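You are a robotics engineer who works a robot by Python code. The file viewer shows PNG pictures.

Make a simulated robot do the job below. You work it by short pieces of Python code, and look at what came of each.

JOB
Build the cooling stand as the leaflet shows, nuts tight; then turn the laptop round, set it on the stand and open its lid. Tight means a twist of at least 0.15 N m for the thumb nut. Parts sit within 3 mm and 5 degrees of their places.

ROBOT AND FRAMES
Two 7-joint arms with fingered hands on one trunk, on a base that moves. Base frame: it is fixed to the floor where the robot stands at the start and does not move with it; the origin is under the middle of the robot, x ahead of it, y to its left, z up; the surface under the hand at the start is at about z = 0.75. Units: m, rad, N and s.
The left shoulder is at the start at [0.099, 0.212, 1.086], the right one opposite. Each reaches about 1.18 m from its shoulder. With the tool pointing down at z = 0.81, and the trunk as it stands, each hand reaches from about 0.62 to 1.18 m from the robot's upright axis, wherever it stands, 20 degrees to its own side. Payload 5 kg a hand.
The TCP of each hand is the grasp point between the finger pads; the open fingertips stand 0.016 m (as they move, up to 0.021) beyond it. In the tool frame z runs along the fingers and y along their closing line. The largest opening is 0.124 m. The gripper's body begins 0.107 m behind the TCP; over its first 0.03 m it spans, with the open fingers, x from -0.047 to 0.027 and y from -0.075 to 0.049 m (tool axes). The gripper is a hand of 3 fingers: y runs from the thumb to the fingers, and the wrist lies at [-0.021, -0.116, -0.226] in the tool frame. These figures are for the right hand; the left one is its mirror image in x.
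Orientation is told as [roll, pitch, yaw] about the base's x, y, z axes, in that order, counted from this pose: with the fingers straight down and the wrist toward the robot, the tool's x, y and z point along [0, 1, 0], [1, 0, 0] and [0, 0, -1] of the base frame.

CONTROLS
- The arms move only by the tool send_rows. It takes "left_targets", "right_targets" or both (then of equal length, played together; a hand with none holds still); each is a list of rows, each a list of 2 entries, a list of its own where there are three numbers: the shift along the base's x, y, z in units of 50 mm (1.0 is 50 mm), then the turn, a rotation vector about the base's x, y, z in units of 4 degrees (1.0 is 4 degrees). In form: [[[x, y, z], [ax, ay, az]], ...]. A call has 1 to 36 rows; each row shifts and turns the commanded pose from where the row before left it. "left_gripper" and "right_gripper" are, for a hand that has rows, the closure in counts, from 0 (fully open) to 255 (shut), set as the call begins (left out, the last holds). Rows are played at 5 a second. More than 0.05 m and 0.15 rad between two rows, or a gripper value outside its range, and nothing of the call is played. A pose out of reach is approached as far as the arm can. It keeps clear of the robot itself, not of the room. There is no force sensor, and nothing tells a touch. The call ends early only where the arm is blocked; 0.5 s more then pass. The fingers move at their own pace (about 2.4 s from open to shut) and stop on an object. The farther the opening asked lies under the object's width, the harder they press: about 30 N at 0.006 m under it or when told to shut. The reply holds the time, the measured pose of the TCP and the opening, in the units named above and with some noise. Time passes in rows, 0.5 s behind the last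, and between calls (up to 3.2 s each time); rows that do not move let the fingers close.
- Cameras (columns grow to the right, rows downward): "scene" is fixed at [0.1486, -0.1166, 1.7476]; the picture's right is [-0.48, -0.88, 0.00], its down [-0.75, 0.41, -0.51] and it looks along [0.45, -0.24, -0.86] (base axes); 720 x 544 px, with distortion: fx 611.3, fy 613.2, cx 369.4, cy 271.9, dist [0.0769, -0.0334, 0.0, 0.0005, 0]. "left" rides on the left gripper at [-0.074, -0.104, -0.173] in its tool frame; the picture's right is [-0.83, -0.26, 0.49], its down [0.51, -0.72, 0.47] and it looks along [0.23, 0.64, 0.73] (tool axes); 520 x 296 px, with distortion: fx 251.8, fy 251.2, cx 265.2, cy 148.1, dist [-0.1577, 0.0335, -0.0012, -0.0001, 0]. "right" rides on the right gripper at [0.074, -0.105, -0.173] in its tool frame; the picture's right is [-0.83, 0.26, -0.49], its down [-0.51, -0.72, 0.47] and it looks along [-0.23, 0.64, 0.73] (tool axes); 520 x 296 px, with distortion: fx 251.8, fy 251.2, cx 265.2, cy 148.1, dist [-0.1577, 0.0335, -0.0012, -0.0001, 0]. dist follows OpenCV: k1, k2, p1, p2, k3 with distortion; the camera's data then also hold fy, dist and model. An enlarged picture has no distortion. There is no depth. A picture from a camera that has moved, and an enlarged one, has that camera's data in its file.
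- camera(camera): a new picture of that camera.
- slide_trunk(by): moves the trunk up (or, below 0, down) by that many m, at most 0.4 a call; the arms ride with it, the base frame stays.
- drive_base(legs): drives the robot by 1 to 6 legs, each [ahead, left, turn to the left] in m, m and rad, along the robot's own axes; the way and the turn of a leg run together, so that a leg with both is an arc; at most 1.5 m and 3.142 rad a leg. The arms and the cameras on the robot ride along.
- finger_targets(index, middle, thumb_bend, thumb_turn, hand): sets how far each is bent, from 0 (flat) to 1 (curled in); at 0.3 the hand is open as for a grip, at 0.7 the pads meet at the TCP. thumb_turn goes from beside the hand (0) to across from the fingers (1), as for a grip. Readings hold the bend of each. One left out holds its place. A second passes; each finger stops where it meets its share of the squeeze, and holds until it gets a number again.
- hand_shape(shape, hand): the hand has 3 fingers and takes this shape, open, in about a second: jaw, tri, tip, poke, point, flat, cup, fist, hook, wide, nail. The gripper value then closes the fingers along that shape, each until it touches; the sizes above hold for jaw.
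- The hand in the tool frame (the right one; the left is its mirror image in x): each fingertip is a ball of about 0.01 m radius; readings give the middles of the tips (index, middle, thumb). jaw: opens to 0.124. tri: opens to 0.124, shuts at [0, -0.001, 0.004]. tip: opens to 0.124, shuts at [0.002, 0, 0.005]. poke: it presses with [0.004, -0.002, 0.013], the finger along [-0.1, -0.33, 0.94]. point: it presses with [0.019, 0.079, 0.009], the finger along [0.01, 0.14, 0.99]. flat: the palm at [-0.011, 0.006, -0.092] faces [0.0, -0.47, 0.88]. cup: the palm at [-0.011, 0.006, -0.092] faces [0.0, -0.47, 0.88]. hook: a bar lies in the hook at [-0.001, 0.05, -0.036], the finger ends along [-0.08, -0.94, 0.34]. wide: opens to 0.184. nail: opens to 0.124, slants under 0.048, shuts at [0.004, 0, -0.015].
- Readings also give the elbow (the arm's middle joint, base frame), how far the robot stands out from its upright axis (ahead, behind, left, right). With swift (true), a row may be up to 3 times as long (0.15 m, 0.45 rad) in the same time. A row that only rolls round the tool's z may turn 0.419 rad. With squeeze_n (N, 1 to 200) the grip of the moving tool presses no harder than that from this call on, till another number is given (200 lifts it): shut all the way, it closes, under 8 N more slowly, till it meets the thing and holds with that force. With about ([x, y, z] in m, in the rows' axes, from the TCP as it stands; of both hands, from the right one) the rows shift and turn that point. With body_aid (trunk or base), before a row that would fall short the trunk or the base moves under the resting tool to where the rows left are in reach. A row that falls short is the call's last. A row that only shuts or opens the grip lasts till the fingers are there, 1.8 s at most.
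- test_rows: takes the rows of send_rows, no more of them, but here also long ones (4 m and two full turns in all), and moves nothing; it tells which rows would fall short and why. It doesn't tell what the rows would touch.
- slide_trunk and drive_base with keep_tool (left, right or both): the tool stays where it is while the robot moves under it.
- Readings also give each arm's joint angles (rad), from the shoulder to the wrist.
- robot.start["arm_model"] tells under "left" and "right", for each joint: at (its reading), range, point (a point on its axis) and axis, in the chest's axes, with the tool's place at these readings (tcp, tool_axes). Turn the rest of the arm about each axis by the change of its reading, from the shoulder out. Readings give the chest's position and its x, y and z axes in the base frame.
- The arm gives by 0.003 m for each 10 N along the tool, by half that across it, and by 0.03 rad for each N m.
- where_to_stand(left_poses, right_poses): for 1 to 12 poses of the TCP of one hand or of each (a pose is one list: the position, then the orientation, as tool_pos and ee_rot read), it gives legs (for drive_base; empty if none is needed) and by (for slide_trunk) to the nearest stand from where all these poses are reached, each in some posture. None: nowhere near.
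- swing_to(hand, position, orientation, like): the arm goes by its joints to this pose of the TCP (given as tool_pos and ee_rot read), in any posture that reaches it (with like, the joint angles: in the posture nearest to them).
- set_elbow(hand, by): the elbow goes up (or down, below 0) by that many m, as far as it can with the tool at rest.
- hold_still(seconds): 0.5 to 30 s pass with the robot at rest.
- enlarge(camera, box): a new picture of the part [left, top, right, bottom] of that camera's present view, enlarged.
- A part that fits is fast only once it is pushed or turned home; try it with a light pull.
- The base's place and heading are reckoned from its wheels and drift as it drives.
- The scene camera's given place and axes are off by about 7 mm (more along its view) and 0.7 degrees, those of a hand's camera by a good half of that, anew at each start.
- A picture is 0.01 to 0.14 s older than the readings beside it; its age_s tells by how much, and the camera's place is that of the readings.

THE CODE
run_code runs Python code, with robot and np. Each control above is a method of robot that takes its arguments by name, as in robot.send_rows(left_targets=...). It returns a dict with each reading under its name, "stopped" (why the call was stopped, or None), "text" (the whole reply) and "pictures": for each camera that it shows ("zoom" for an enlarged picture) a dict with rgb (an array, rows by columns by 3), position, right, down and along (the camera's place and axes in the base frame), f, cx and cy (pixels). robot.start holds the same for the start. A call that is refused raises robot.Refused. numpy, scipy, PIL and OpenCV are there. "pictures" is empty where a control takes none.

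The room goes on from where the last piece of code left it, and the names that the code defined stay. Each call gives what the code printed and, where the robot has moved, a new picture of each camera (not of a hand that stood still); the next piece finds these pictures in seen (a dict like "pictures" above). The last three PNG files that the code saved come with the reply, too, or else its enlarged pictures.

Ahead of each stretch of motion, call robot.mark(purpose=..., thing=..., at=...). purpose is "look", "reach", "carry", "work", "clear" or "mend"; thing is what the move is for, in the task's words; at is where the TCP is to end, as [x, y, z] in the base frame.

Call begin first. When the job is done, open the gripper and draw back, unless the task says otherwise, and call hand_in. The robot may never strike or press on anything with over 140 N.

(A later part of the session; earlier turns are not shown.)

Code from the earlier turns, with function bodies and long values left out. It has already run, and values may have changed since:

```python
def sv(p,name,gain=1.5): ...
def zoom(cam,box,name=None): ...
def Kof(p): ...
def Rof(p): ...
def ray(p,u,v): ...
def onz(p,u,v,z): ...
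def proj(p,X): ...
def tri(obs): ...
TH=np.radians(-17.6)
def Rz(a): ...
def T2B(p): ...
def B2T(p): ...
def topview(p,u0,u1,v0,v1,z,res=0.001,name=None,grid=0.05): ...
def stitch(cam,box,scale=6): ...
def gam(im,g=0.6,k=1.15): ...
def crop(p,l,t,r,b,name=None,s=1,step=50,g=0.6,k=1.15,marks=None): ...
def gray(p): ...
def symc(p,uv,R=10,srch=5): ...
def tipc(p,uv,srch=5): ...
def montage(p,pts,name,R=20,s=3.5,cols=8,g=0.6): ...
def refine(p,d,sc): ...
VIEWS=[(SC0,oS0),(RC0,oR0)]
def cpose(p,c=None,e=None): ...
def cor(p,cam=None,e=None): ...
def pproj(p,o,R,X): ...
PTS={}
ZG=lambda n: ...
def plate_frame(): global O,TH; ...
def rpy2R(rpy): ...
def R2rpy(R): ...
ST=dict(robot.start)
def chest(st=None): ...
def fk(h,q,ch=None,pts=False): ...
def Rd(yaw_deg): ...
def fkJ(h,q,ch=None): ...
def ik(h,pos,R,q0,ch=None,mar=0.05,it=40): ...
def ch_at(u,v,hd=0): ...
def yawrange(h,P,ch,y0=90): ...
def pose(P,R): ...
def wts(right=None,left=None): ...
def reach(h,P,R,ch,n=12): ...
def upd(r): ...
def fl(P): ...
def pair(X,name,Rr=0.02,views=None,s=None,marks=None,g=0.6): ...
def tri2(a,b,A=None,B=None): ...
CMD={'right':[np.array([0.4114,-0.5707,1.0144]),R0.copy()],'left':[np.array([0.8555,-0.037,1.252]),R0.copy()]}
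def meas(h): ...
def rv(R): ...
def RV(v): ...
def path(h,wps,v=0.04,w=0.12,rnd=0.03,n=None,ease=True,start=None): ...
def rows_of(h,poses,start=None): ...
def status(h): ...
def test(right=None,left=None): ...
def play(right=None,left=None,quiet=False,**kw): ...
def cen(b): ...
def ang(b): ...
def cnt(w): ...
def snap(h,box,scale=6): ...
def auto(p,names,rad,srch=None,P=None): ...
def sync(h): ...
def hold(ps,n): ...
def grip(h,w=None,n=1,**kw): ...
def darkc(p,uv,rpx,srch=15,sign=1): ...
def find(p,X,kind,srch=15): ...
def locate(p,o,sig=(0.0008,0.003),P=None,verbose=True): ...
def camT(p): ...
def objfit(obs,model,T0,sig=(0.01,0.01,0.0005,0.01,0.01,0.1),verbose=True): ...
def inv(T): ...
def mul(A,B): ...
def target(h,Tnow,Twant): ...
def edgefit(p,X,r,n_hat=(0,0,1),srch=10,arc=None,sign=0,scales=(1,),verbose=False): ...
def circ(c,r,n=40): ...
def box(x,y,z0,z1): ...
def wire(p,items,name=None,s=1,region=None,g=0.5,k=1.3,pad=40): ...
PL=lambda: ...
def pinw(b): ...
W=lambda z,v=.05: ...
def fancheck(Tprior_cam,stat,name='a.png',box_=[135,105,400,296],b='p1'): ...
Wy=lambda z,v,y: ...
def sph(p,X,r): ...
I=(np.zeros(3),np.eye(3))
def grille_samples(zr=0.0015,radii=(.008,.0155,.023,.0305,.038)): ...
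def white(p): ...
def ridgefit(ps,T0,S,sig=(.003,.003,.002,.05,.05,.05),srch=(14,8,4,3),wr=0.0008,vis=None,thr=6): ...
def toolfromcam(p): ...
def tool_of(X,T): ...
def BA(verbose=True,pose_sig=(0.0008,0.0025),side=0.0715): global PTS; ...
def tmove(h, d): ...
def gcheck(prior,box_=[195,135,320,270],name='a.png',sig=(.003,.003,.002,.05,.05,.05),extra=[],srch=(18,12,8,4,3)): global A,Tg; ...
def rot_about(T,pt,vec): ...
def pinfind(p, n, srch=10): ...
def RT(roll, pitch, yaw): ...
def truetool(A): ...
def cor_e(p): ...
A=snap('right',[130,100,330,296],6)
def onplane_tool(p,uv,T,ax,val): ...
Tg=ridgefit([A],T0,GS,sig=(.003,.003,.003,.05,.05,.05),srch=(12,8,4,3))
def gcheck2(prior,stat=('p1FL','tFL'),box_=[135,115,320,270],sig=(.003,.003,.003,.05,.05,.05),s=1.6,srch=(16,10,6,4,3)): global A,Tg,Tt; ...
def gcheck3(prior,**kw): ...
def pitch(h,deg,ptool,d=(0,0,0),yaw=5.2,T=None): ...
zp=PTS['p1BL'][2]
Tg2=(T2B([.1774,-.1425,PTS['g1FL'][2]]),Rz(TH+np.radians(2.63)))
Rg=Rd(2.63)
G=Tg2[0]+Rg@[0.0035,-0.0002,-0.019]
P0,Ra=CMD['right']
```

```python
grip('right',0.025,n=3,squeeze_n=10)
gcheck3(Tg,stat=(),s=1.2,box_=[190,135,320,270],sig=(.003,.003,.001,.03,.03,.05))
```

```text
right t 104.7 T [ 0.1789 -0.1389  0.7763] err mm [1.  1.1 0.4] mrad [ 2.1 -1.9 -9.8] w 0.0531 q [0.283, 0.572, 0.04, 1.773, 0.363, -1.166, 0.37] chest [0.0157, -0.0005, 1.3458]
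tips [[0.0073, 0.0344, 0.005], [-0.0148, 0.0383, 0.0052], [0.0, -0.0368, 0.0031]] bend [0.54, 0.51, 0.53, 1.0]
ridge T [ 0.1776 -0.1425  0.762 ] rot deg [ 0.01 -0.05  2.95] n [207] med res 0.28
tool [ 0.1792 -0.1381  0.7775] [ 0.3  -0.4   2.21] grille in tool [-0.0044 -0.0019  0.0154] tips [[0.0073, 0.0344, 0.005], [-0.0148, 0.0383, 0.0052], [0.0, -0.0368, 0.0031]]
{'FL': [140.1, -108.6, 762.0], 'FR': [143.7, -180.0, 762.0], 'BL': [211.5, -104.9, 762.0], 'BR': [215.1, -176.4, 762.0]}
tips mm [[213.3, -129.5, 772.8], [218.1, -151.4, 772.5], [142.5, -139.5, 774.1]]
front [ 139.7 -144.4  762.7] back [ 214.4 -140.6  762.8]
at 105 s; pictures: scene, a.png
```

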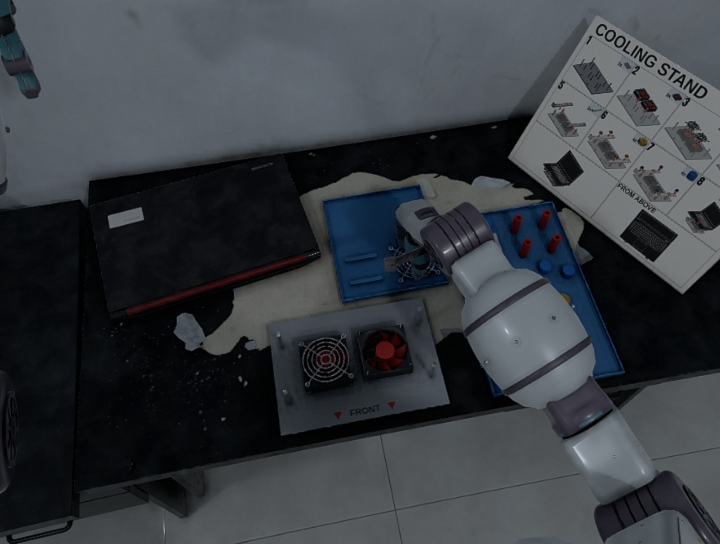

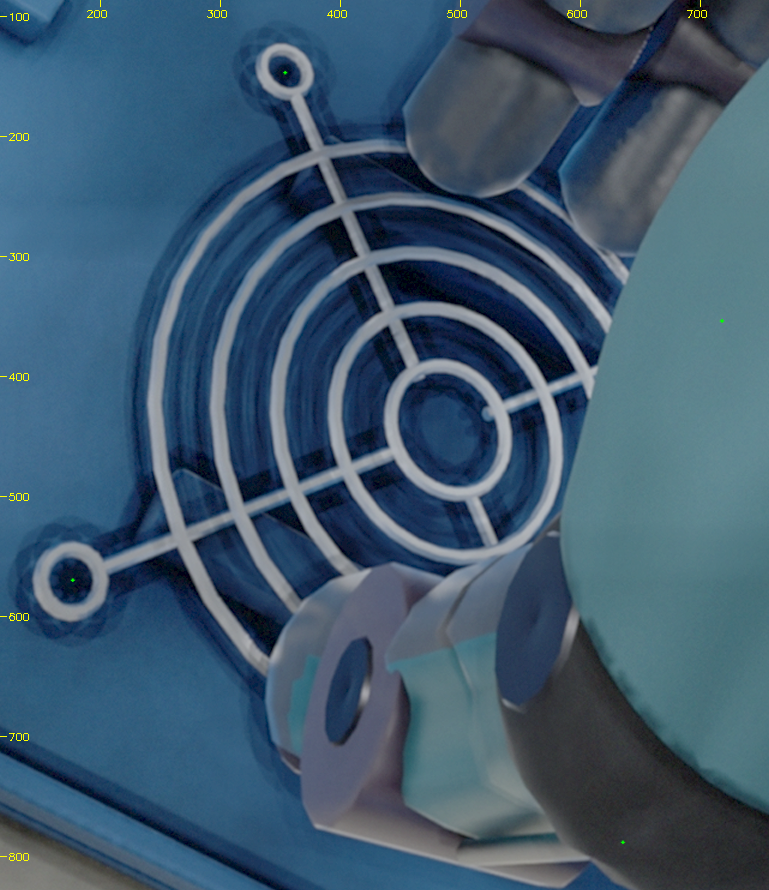

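```python
INCAM=mul(inv(camT(A)),Tg)
robot.mark(purpose='carry',thing='grille',at=fl(T2B([0,-.047,.81])))
play(path('right',[tmove('right',(0,0,.005))],v=0.0017,ease=False))
gcheck3((Tg[0]+[0,0,.002],Tg[1]),stat=(),s=1.2,box_=[190,135,320,270],sig=(.003,.003,.003,.05,.05,.05),srch=(22,14,8,4,3))
```

```text
right t 105.8 T [ 0.1765 -0.1392  0.781 ] err mm [-1.3  0.8  0.1] mrad [ 2.   0.1 -4.8] w 0.0516 q [0.281, 0.576, 0.042, 1.78, 0.368, -1.176, 0.37] chest [0.0161, -0.0007, 1.3457]
ridge T [ 0.1761 -0.1432  0.7662] rot deg [-1.38 -0.01  3.14] n [210] med res 0.48
tool [ 0.1783 -0.1389  0.7817] [ 0.1  -0.06  2.26] grille in tool [-0.0043 -0.0024  0.0155] tips [[0.0093, 0.034, 0.0046], [-0.0157, 0.0382, 0.0035], [0.0004, -0.0374, 0.0044]]
{'FL': [138.5, -109.5, 765.4], 'FR': [142.4, -180.9, 767.1], 'BL': [209.9, -105.6, 765.3], 'BR': [213.8, -177.0, 767.1]}
tips mm [[211.9, -128.2, 777.2], [217.1, -153.0, 778.2], [140.9, -139.9, 777.3]]
front [ 138.2 -145.3  767. ] back [ 212.9 -141.2  767. ]
at 106 s; pictures: scene, a.png
```

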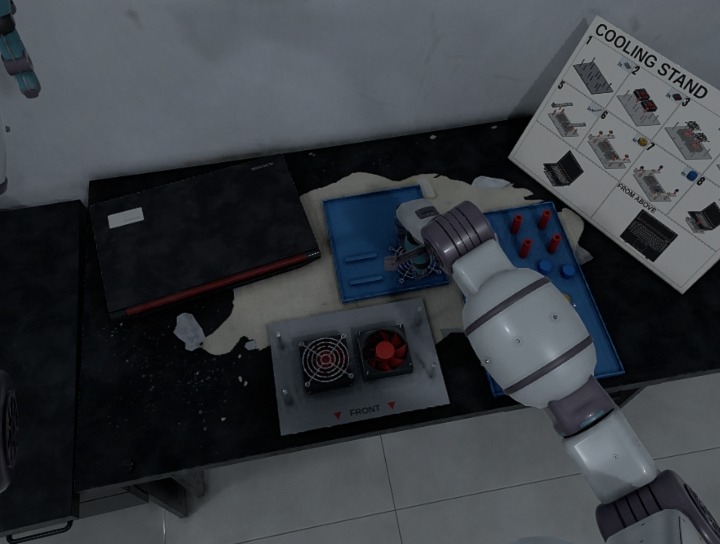

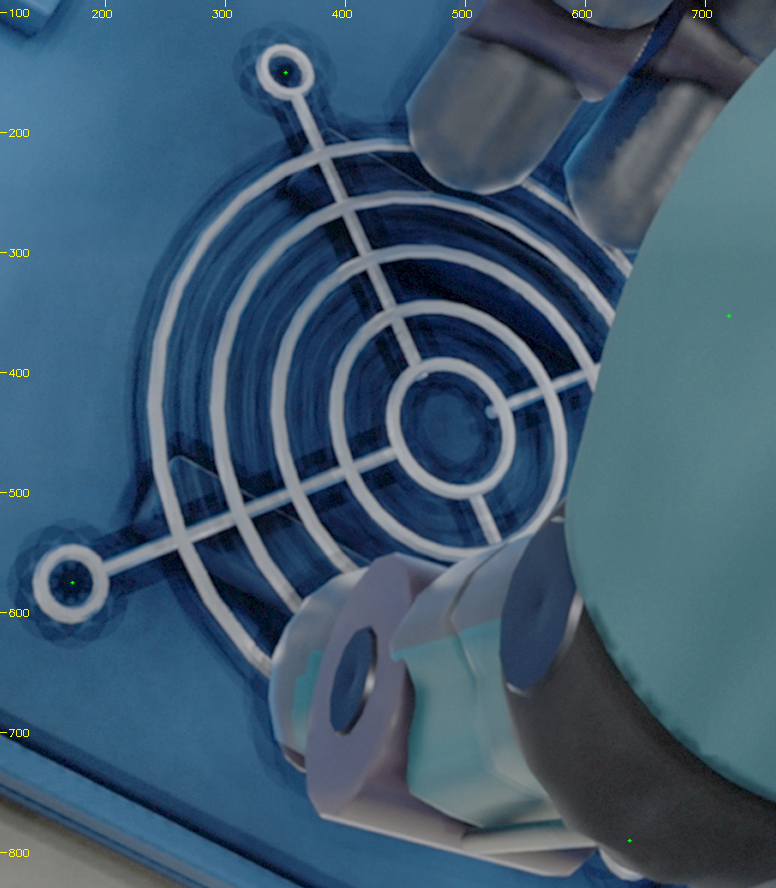

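```python
INCAM=mul(inv(camT(A)),Tg)
wp=[target('right',Tg,(T2B(p),Rz(TH+np.radians(y)))) for p,y in (([.176,-.135,.785],3),([.15,-.06,.813],1),([.02,-.05,.813],0),([0,-.05,zp+.005],0))]
play(hold(path('right',wp,v=0.02,rnd=0.02),1))
gcheck3(None,stat=('tFL','p1FL','p1BL','p1FR'),box_=[25,85,320,280],s=1.2)
```

```text
right t 109.5 T [ 0.003  -0.046   0.8204] err mm [1.1 1.2 0.1] mrad [ 1.   6.3 -6. ] w 0.0516 q [0.024, 0.464, 0.003, 2.25, 0.141, -1.393, 0.599] chest [0.016, -0.0004, 1.3464]
view e [ 0.0003  0.0008 -0.0005  0.0001  0.0007  0.0016] res px {'tFL': 0.7, 'p1FL': 1.4, 'p1BL': 1.1, 'p1FR': 0.3}
ridge T [ 0.0002 -0.0492  0.8047] rot deg [-0.17  0.22 -0.08] n [199] med res 0.29
tool [ 0.0026 -0.0454  0.8204] [ 1.61  0.17 -0.82] grille in tool [-0.0043 -0.0023  0.0156] tips [[0.0093, 0.034, 0.0046], [-0.0157, 0.0382, 0.0035], [0.0004, -0.0374, 0.0044]]
{'FL': [-35.5, -13.4, 804.7], 'FR': [-35.6, -84.9, 805.0], 'BL': [36.0, -13.5, 804.5], 'BR': [35.9, -85.0, 804.7]}
tips mm [[36.7, -36.4, 816.0], [40.6, -61.5, 816.4], [-34.8, -44.3, 816.2]]
front [-37.8 -49.1 805.6] back [ 37.  -49.2 805.3]
at 109 s; pictures: scene, right, a.png
```

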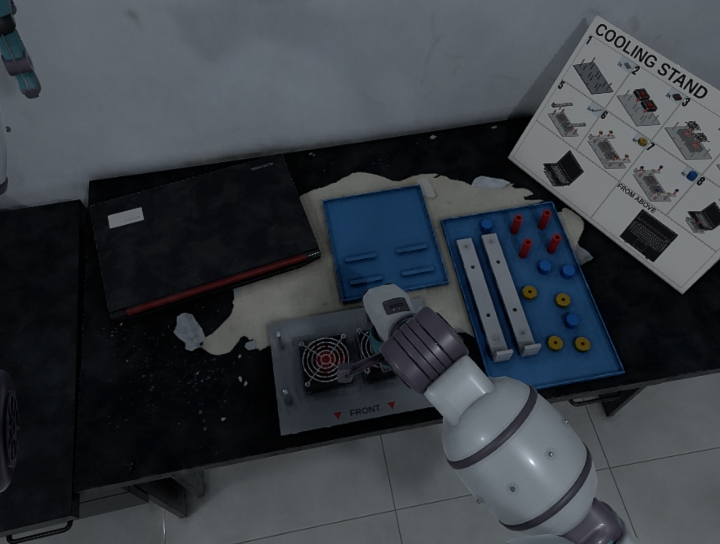

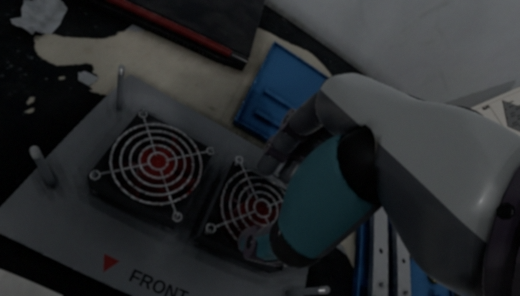

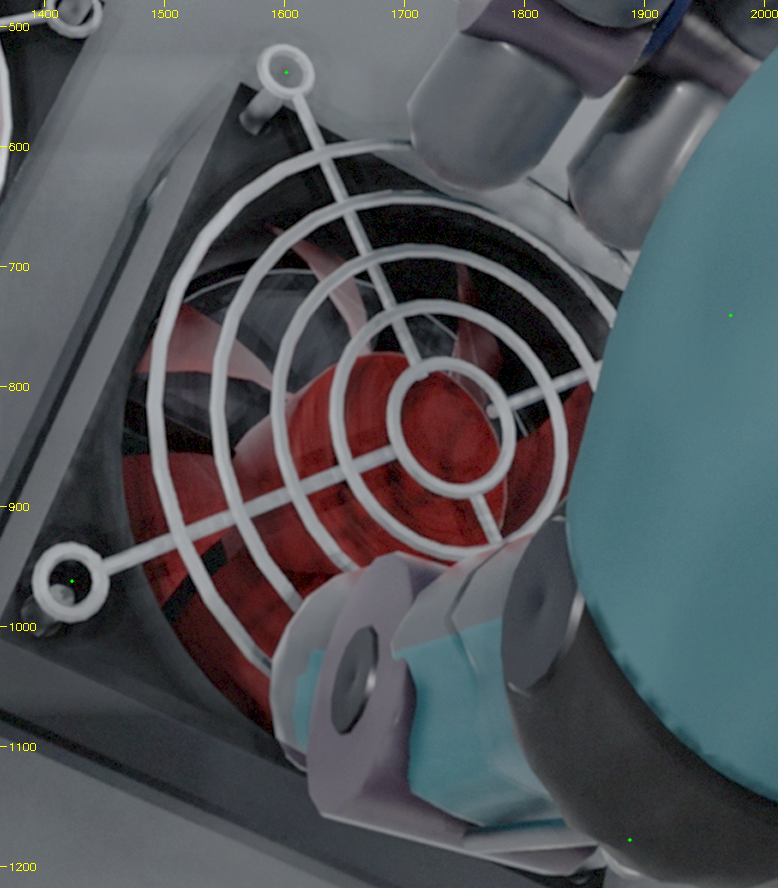

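```python
INCAM=mul(inv(camT(A)),Tg)
a1=target('right',Tg,W(zp+.002,-.05)); a2=target('right',Tg,W(zp-.0065,-.05))
play([a1]+path('right',[a2],n=3,ease=False,start=a1))
gcheck3(None,stat=('tFL','p1FL','p1FR'),box_=[25,85,320,280],s=1.2)
```

```text
right t 110.6 T [ 0.0003 -0.0457  0.8094] err mm [-1.3  2.4 -0.2] mrad [-2.1  9.1 -8.4] w 0.0515 q [0.014, 0.469, -0.005, 2.232, 0.134, -1.365, 0.609] chest [0.0156, -0.0005, 1.3469]
view e [ 0.0004  0.0005 -0.0005 -0.0033 -0.0007 -0.0007] res px {'tFL': 0.5, 'p1FL': 1.1, 'p1FR': 0.6}
ridge T [-0.0001 -0.0505  0.7936] rot deg [-0.62  0.39 -0.14] n [196] med res 0.29
tool [ 0.0022 -0.0466  0.8095] [ 1.55  0.35 -0.83] grille in tool [-0.0043 -0.0022  0.0158] tips [[0.0093, 0.034, 0.0046], [-0.0157, 0.0382, 0.0035], [0.0004, -0.0374, 0.0044]]
{'FL': [-35.8, -14.6, 793.5], 'FR': [-36.0, -86.1, 794.3], 'BL': [35.7, -14.8, 793.0], 'BR': [35.5, -86.3, 793.8]}
tips mm [[36.3, -37.7, 805.0], [40.2, -62.7, 805.4], [-35.2, -45.5, 805.4]]
front [-38.1 -50.4 794.6] back [ 36.7 -50.5 794.1]
at 111 s; pictures: scene, right, a.png
```

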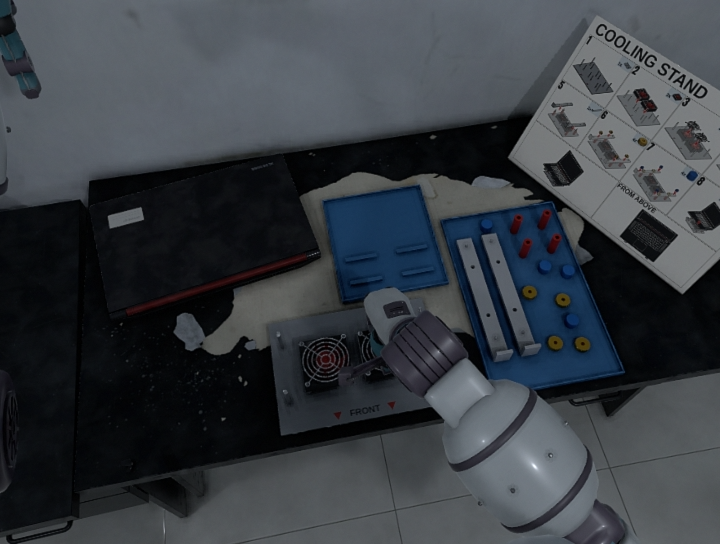

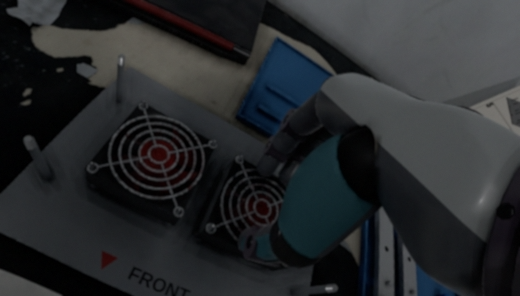

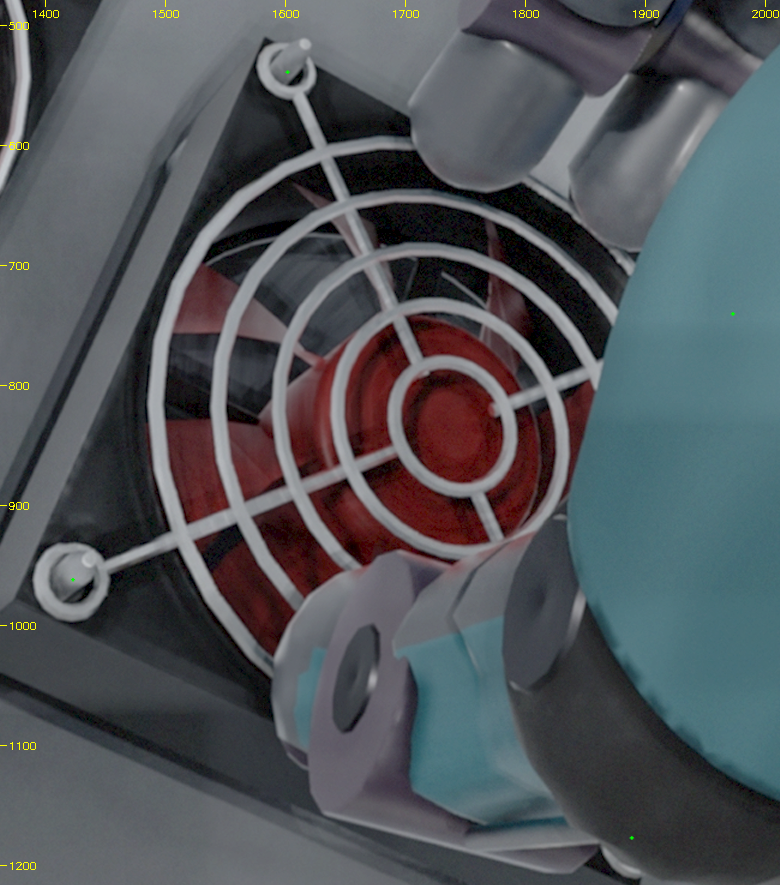

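```python
robot.mark(purpose='clear',thing='grille',at=fl(CMD['right'][0]+[0,0,0.05]))
r=upd(robot.hand_shape(shape='tri',hand='right')); print(ST['right_fingertips'])
S3=snap('scene',[450,200,610,370],6)
PTS['s2']=T2B([.2084,-.4021,PTS['s1'][2]])
o={n:find(S3,PTS[n],'s',10) for n in ('s1','s2','s3','s4')}
o.update({n:find(S3,PTS[n],'n',10) for n in ('n1','n2','n3','n4')}); o.update({n:find(S3,PTS[n],'r',10) for n in ('r1b','r2b','r2f')})
for n in o: print(n,(o[n]-proj(cor(S3),PTS[n])).round(1),end='; ')
PTS['s2']=onz(cor(S3),*o['s2'],PTS['s1'][2])
edgefit(S3,PTS['s3'],.008,srch=3,scales=np.arange(.8,1.2,.02),verbose=True)
edgefit(S3,PTS['s3'],.0035,srch=3,scales=np.arange(.8,1.2,.02),verbose=True)
edgefit(S3,PTS['n2'],.013,srch=3,scales=np.arange(.8,1.2,.02),verbose=True)
def cyl(r,h,rh=None): return [circ((0,0,0),r),circ((0,0,-h),r)]+([circ((0,0,0),rh)] if rh else [])
wire(S3,[((PTS[n],np.eye(3)),cyl(.008,.045,.0035),(0,255,0)) for n in ('s1','s2','s3','s4')]+[((PTS[n],np.eye(3)),cyl(.013,.009,.003),(0,255,0)) for n in ('n1','n2','n3','n4')],'a.png',1.3,pad=120);
```

```text
[[0.0126, 0.0675, 0.005], [-0.0129, 0.0704, 0.0042], [0.0006, -0.0685, 0.0034]]
s1 [-0.3  0.4]; s2 [-1.4  0.3]; s3 [0.1 0.4]; s4 [0.1 0.4]; n1 [0.2 0.1]; n2 [ 0.1 -0.1]; n3 [0.2 0. ]; n4 [ 0.1 -0.4]; r1b [-0.2  0.4]; r2b [-0.2  0.5]; r2f [0.  0.9]; edgefit 2.91 [-0.5   0.25] r 0.008
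edgefit 4.68 [-0.25  0.  ] r 0.0035
edgefit 3.44 [0.5  1.75] r 0.01248
at 112 s; pictures: scene, right, a.png
```

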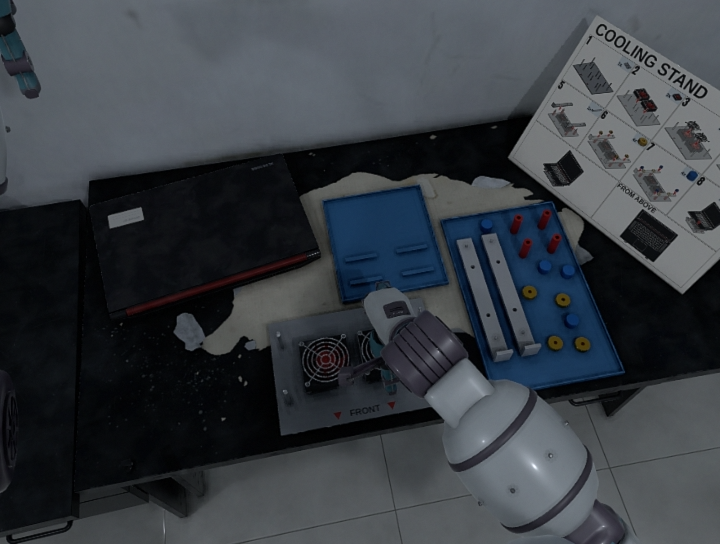

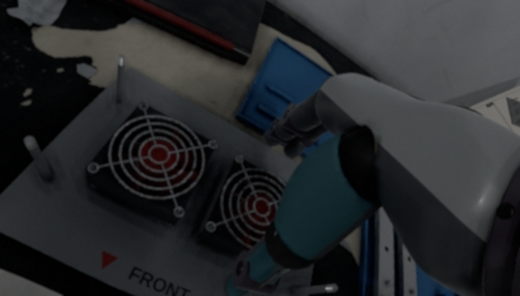

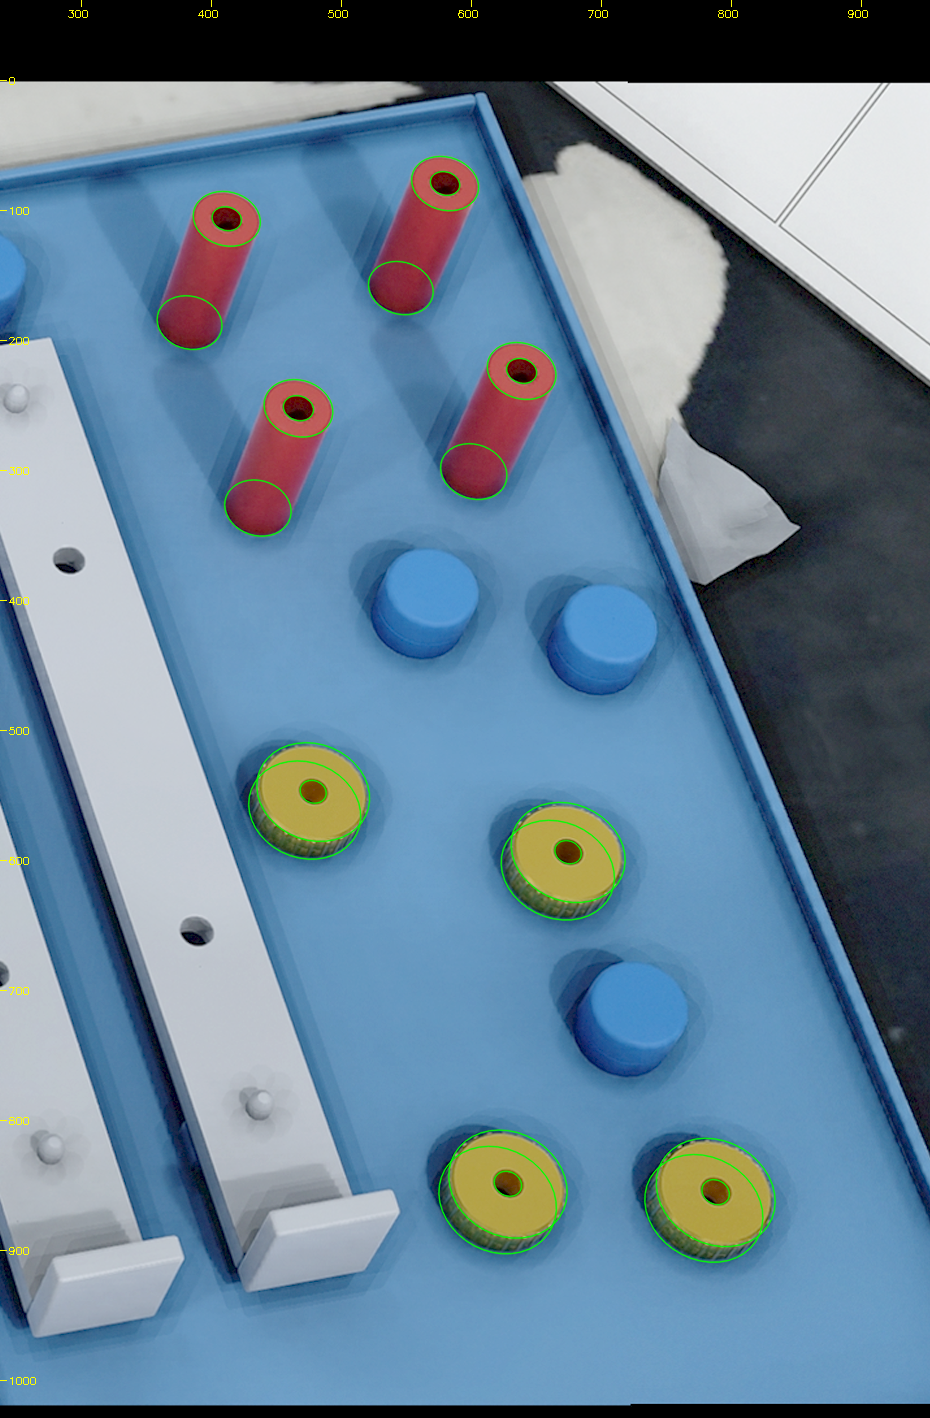

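```python
sync('right'); Rg=Rd(55); c=PTS['s1']; G=c+[0,0,-0.0055]
robot.mark(purpose='reach',thing='spacer',at=fl(G))
P0,Ra=CMD['right']
ps=path('right',[(P0+[0,0,0.055],Ra),(G+[0,0,0.075],Rg),(G+[0,0,0.03],Rg)])
print(test(ps))
play(hold(ps,2),right_gripper=cnt(0.04),squeeze_n=200); print(ST['right_fingertips'])
A=snap('right',[100,90,400,296],6)
wire(A,[((PTS[n],np.eye(3)),cyl(.008,.045,.0035),(0,255,0)) for n in ('s1','s2','s3','s4')]+[((PTS[n],np.eye(3)),[circ((0,0,0),.0037)],(0,255,0)) for n in ('r1b','r2b','r1f','r2f','n1','n2')],'a.png',0.65,region=[0,0,A['rgb'].shape[1],A['rgb'].shape[0]]);
```

```text
every row is in reach
right fingertips at the last pose, as now bent (base frame): [[0.649, -0.624, 0.821], [0.664, -0.643, 0.82], [0.543, -0.721, 0.822]]
right t 115.2 T [ 0.2099 -0.348   0.823 ] err mm [ 1.5 -1.2 -1.4] mrad [4.2 0.7 3.2] w 0.0392 q [0.415, 0.955, 0.059, 1.229, 1.484, -1.218, -1.073] chest [0.0158, -0.0004, 1.3467]
[[0.0116, 0.0289, 0.0051], [-0.012, 0.0283, 0.0036], [-0.0005, -0.0312, 0.0044]]
at 115 s; pictures: scene, right, a.png
```

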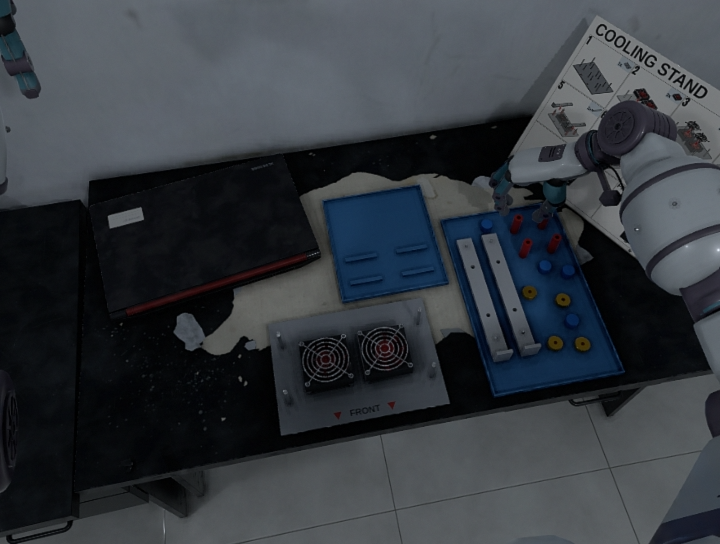

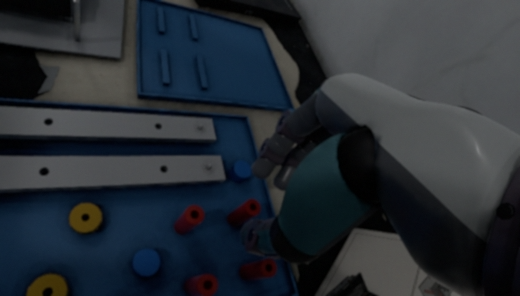

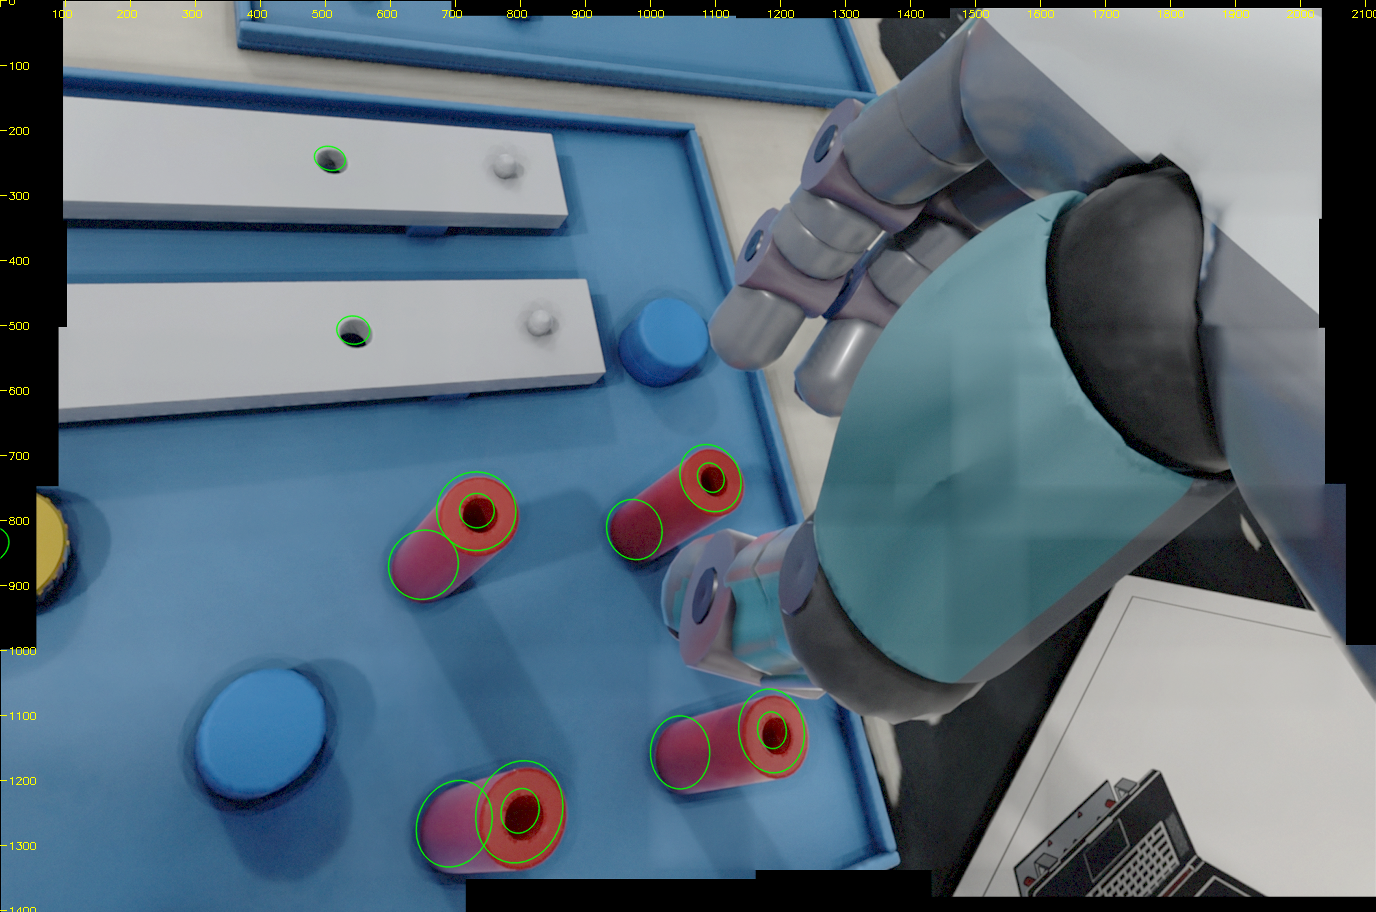

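```python
o={n:find(A,PTS[n],n[0],10) for n in ('s1','s2','s3','s4','r1b','r2b')}
montage(A,o,'b.png',45,1.6)
VIEWS.append((A,o)); VIEWS.append((S3,{'s2':proj(cor(S3),PTS['s2'])}))
BA()
S2=snap('scene',[480,170,570,240],6); Tt=truetool(A); tips=[Tt[0]+Tt[1]@np.array(t) for t in ST['right_fingertips']]
wire(S2,[(I,[sph(S2,X,r_) for X,r_ in zip(tips,(.0088,.0088,.0105))],(255,255,0))],'a.png',3,pad=50);
```

```text
cal [[ 0.0043 -0.0029  0.0048 -0.0198 -0.0052 -0.0002]
 [ 0.0014  0.0011 -0.001   0.0044 -0.0007 -0.0018]] 
sd [[0.002  0.0015 0.0017 0.0014 0.0018 0.0017]
 [0.0006 0.0007 0.0014 0.002  0.0017 0.002 ]]
0 scene rms 0.24 worst p2BL 0.5 [0. 0. 0. 0. 0. 0.]
1 right rms 0.26 worst f2BL 0.6 [ 0.0002  0.0007 -0.0011 -0.0002 -0.0011 -0.0007]
2 right rms 0.09 worst f1BL 0.1 [ 0.0003 -0.0002  0.0001  0.0005  0.0008  0.0005]
3 right rms 0.09 worst f2FL 0.1 [-0.0003  0.0002 -0.      0.0002 -0.0003 -0.0005]
4 right rms 0.10 worst tBL 0.1 [ 0.0001  0.0003  0.     -0.0013  0.0017 -0.0009]
5 right rms 0.08 worst f3FR 0.2 [ 0.0011  0.0001 -0.0005 -0.0003  0.0014 -0.001 ]
6 scene rms 0.26 worst f3FR 0.4 [0. 0. 0. 0. 0. 0.]
7 right rms 0.11 worst p1BR 0.2 [-0.0005  0.0001  0.0003 -0.0005 -0.0011  0.0008]
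8 right rms 0.11 worst s2 0.2 [-0.0003 -0.0001  0.0003  0.0003 -0.0006  0.0008]
9 scene rms 0.45 worst s2 0.4 [0. 0. 0. 0. 0. 0.]
tips [[0.2, -0.7], [-0.5, 0.0], [0.8, 1.5], [0.5, -0.4]]
z {'f': 0.7793, 'g': 0.7625, 'n': 0.7637, 'p': 0.7996, 'r': 0.769, 's': 0.7993, 't': 0.8205} sd xy [0.0008 0.0008] sd z 0.0012
plate [ 0.5057 -0.2822  0.    ] -17.537685995603265
at 115 s; pictures: b.png, a.png
```

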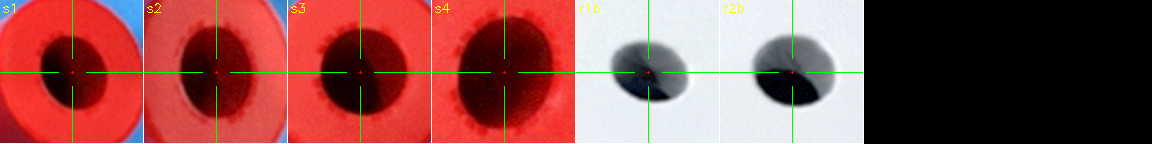

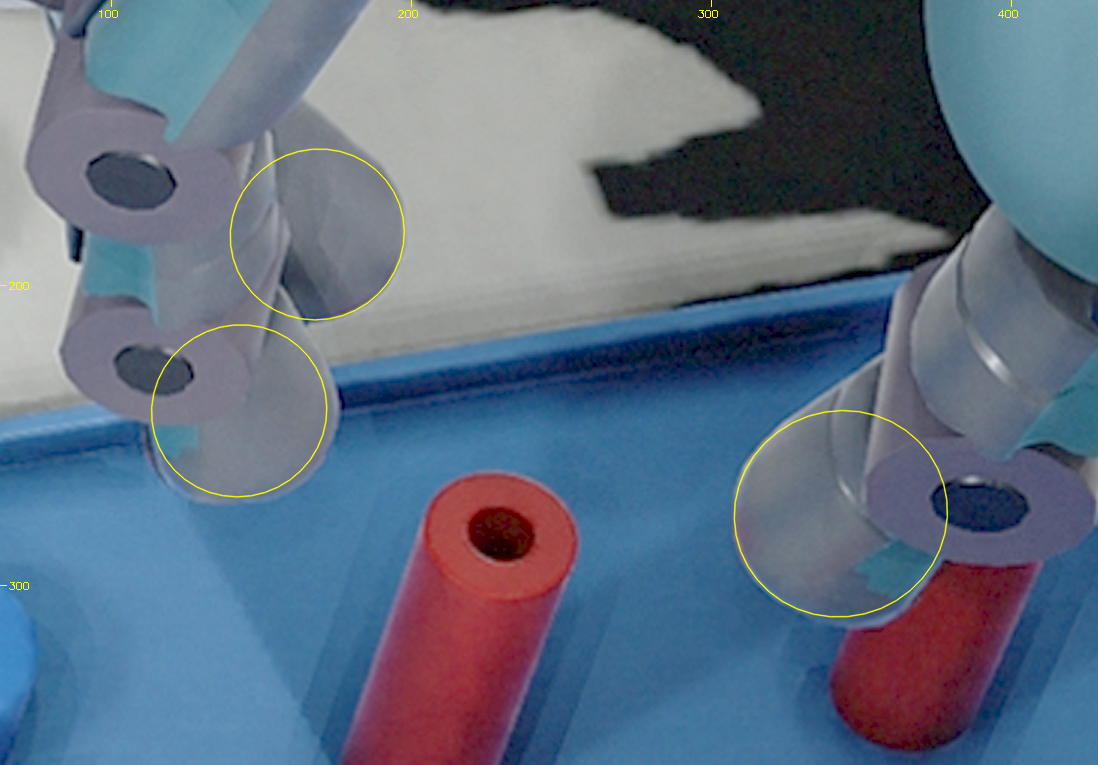

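```python
import inspect
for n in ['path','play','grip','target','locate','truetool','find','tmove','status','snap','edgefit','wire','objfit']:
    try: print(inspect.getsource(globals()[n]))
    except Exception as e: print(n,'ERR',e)
status('right')
print(CMD)
print(Tt)
print(type(A), A.keys())
```

```text
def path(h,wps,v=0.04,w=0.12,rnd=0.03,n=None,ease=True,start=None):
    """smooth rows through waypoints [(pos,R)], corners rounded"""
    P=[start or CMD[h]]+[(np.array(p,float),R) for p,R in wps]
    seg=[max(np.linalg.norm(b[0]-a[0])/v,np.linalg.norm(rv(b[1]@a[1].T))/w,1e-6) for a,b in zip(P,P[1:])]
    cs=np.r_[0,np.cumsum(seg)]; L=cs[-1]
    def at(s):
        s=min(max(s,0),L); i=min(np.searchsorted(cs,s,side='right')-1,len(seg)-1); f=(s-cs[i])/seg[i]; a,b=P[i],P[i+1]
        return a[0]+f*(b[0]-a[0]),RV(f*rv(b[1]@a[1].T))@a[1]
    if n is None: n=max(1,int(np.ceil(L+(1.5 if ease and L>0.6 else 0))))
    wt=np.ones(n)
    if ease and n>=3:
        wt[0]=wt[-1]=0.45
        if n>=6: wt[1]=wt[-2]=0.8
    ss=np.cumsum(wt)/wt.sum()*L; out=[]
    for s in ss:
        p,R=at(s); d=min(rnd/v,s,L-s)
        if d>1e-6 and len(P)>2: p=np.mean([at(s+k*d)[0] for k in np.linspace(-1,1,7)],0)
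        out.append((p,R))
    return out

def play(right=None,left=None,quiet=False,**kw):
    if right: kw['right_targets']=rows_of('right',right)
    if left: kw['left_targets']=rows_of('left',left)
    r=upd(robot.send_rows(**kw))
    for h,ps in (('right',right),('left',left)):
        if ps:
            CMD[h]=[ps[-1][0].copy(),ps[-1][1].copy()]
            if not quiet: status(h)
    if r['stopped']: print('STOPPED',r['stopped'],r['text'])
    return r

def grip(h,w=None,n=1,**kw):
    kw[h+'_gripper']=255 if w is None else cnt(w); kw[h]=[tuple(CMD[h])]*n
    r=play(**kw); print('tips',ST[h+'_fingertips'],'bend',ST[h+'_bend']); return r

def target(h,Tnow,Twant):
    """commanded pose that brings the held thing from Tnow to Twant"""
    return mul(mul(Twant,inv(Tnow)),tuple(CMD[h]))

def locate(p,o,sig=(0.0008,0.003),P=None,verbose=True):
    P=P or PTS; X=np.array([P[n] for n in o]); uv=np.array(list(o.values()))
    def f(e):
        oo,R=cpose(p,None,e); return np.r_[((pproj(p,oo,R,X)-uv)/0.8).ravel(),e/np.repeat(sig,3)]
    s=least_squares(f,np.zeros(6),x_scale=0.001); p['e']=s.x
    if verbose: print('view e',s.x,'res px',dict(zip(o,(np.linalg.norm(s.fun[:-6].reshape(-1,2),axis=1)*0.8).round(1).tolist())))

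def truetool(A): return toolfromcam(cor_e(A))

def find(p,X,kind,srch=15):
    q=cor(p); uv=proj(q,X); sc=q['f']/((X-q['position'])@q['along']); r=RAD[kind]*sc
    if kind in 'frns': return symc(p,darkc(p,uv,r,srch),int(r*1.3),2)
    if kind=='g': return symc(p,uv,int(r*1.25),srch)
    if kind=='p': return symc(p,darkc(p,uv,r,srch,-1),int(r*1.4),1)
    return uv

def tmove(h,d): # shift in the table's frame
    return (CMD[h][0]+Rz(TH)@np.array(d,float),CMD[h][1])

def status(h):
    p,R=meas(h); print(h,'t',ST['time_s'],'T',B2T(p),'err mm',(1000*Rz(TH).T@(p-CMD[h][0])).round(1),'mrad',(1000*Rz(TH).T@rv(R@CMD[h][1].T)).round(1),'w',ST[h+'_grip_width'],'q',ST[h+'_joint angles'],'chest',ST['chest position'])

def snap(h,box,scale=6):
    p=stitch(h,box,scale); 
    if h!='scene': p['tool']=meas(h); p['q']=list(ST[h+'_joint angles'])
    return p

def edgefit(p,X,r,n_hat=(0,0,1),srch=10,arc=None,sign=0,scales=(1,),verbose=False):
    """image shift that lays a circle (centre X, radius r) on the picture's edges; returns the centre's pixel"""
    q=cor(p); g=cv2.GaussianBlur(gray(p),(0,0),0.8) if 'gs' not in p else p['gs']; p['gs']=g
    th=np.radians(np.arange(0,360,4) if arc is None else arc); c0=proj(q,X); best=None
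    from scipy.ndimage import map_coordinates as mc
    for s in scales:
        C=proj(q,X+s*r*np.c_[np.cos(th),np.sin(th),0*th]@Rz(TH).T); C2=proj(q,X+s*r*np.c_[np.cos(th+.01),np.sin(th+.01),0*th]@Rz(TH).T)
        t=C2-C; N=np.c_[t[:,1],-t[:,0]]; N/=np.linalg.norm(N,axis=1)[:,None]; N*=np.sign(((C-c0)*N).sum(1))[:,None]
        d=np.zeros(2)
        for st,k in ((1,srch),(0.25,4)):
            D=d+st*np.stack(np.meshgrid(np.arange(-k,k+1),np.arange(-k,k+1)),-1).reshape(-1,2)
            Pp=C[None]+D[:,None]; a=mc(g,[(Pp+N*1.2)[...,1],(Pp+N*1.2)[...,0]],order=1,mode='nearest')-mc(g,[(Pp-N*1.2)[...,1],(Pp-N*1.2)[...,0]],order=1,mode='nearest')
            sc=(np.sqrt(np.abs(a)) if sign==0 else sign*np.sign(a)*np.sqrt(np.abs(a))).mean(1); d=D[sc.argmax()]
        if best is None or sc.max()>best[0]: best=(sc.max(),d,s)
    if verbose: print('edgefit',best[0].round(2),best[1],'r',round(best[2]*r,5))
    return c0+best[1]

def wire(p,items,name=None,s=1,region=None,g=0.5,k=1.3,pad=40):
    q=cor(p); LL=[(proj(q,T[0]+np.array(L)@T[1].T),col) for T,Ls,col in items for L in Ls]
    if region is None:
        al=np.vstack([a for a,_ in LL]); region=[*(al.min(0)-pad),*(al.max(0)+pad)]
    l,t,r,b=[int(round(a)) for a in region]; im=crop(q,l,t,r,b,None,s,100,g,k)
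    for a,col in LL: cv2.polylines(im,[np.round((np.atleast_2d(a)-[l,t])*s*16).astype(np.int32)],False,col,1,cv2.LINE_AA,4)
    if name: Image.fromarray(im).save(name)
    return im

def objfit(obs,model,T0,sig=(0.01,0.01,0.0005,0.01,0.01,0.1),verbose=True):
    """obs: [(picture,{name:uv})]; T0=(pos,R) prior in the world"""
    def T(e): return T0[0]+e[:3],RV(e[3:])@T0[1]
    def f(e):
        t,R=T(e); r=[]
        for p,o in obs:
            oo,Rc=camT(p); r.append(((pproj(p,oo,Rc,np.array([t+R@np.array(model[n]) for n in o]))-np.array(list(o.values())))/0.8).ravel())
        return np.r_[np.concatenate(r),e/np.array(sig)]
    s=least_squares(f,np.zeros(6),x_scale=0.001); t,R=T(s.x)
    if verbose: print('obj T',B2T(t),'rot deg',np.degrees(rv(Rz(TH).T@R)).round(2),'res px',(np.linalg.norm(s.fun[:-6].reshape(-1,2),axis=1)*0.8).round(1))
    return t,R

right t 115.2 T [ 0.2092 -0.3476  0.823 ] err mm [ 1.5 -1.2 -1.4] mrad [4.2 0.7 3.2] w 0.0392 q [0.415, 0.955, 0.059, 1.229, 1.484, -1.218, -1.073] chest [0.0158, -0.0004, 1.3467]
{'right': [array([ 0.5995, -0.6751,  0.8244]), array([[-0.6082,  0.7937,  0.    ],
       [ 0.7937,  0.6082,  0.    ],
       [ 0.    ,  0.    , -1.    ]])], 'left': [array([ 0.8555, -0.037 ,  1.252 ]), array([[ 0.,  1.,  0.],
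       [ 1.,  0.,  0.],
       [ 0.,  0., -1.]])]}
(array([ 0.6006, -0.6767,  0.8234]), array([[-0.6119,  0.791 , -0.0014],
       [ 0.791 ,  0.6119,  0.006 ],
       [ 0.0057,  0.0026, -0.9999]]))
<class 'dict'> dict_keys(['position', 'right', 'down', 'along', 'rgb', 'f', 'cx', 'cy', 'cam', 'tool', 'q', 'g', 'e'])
at 115 s; pictures: none, as the robot has not moved
```

```python
r=robot.camera(camera='right'); sv(r['pictures']['right'],'a.png')
r=robot.camera(camera='scene'); sv(r['pictures']['scene'],'b.png')
print(A['rgb'].shape)
wire(A,[((PTS[n]-[0,0,0.045],Rz(TH)),cyl(0.008,0.045,0.0035),(0,255,0)) for n in ['s1','s3']],'c.png',s=1,pad=150)
```

```text
(1404, 2117, 3)
at 115 s; pictures: a.png, b.png, c.png
```

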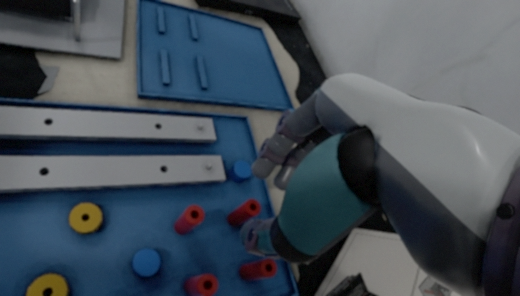

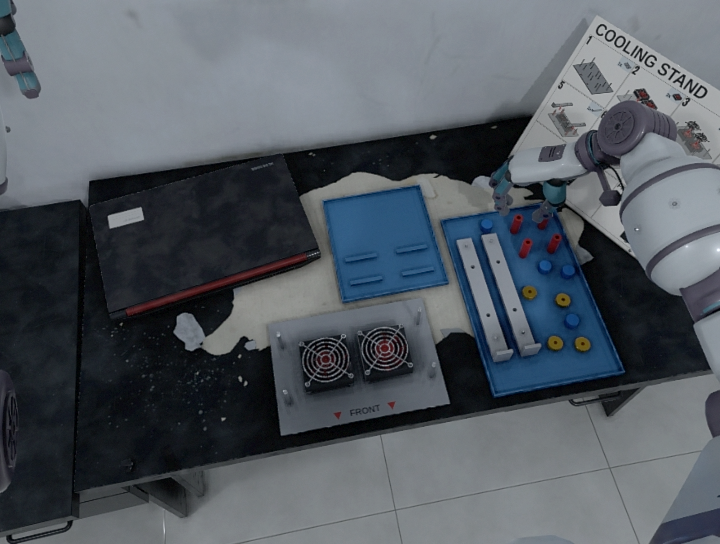

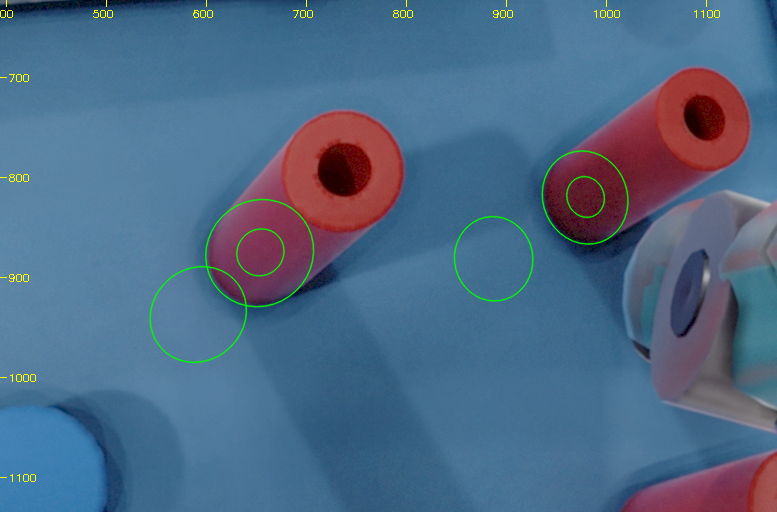

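```python
robot.mark(purpose='reach',thing='spacer',at=fl(PTS['s1']-[0,0,0.0055]))
Tw=(PTS['s1']-[0,0,0.0055],Rd(55))
G=target('right',Tt,Tw)
print(B2T(G[0]))
play(path('right',[G],v=0.012),right_gripper=cnt(0.039))
grip('right',None,1,squeeze_n=12)
A=snap('right',[150,130,330,290])
Sx=snap('scene',[470,170,590,260])
crop(A,0,0,A['rgb'].shape[1],A['rgb'].shape[0],'a.png',s=0.6,step=100)
crop(Sx,0,0,Sx['rgb'].shape[1],Sx['rgb'].shape[0],'b.png',s=1,step=100)
```

```text
[ 0.2068 -0.3457  0.7948]
right t 116.3 T [ 0.2079 -0.3476  0.7947] err mm [ 1.1 -1.9 -0.1] mrad [ 7.7 -2.2  8.7] w 0.0383 q [0.415, 0.923, 0.051, 1.192, 1.473, -1.189, -1.117] chest [0.0157, -0.0004, 1.3467]
right t 118.0 T [ 0.208  -0.3475  0.7944] err mm [ 1.2 -1.8 -0.4] mrad [ 7.7 -2.2  8.7] w 0.0041 q [0.415, 0.923, 0.051, 1.192, 1.471, -1.189, -1.117] chest [0.0158, -0.0005, 1.3467]
tips [[0.0128, 0.0093, 0.0045], [-0.012, 0.0114, 0.0049], [0.0012, -0.015, 0.003]] bend [0.69, 0.69, 0.67, 1.0]
at 118 s; pictures: scene, right, a.png, b.png
```

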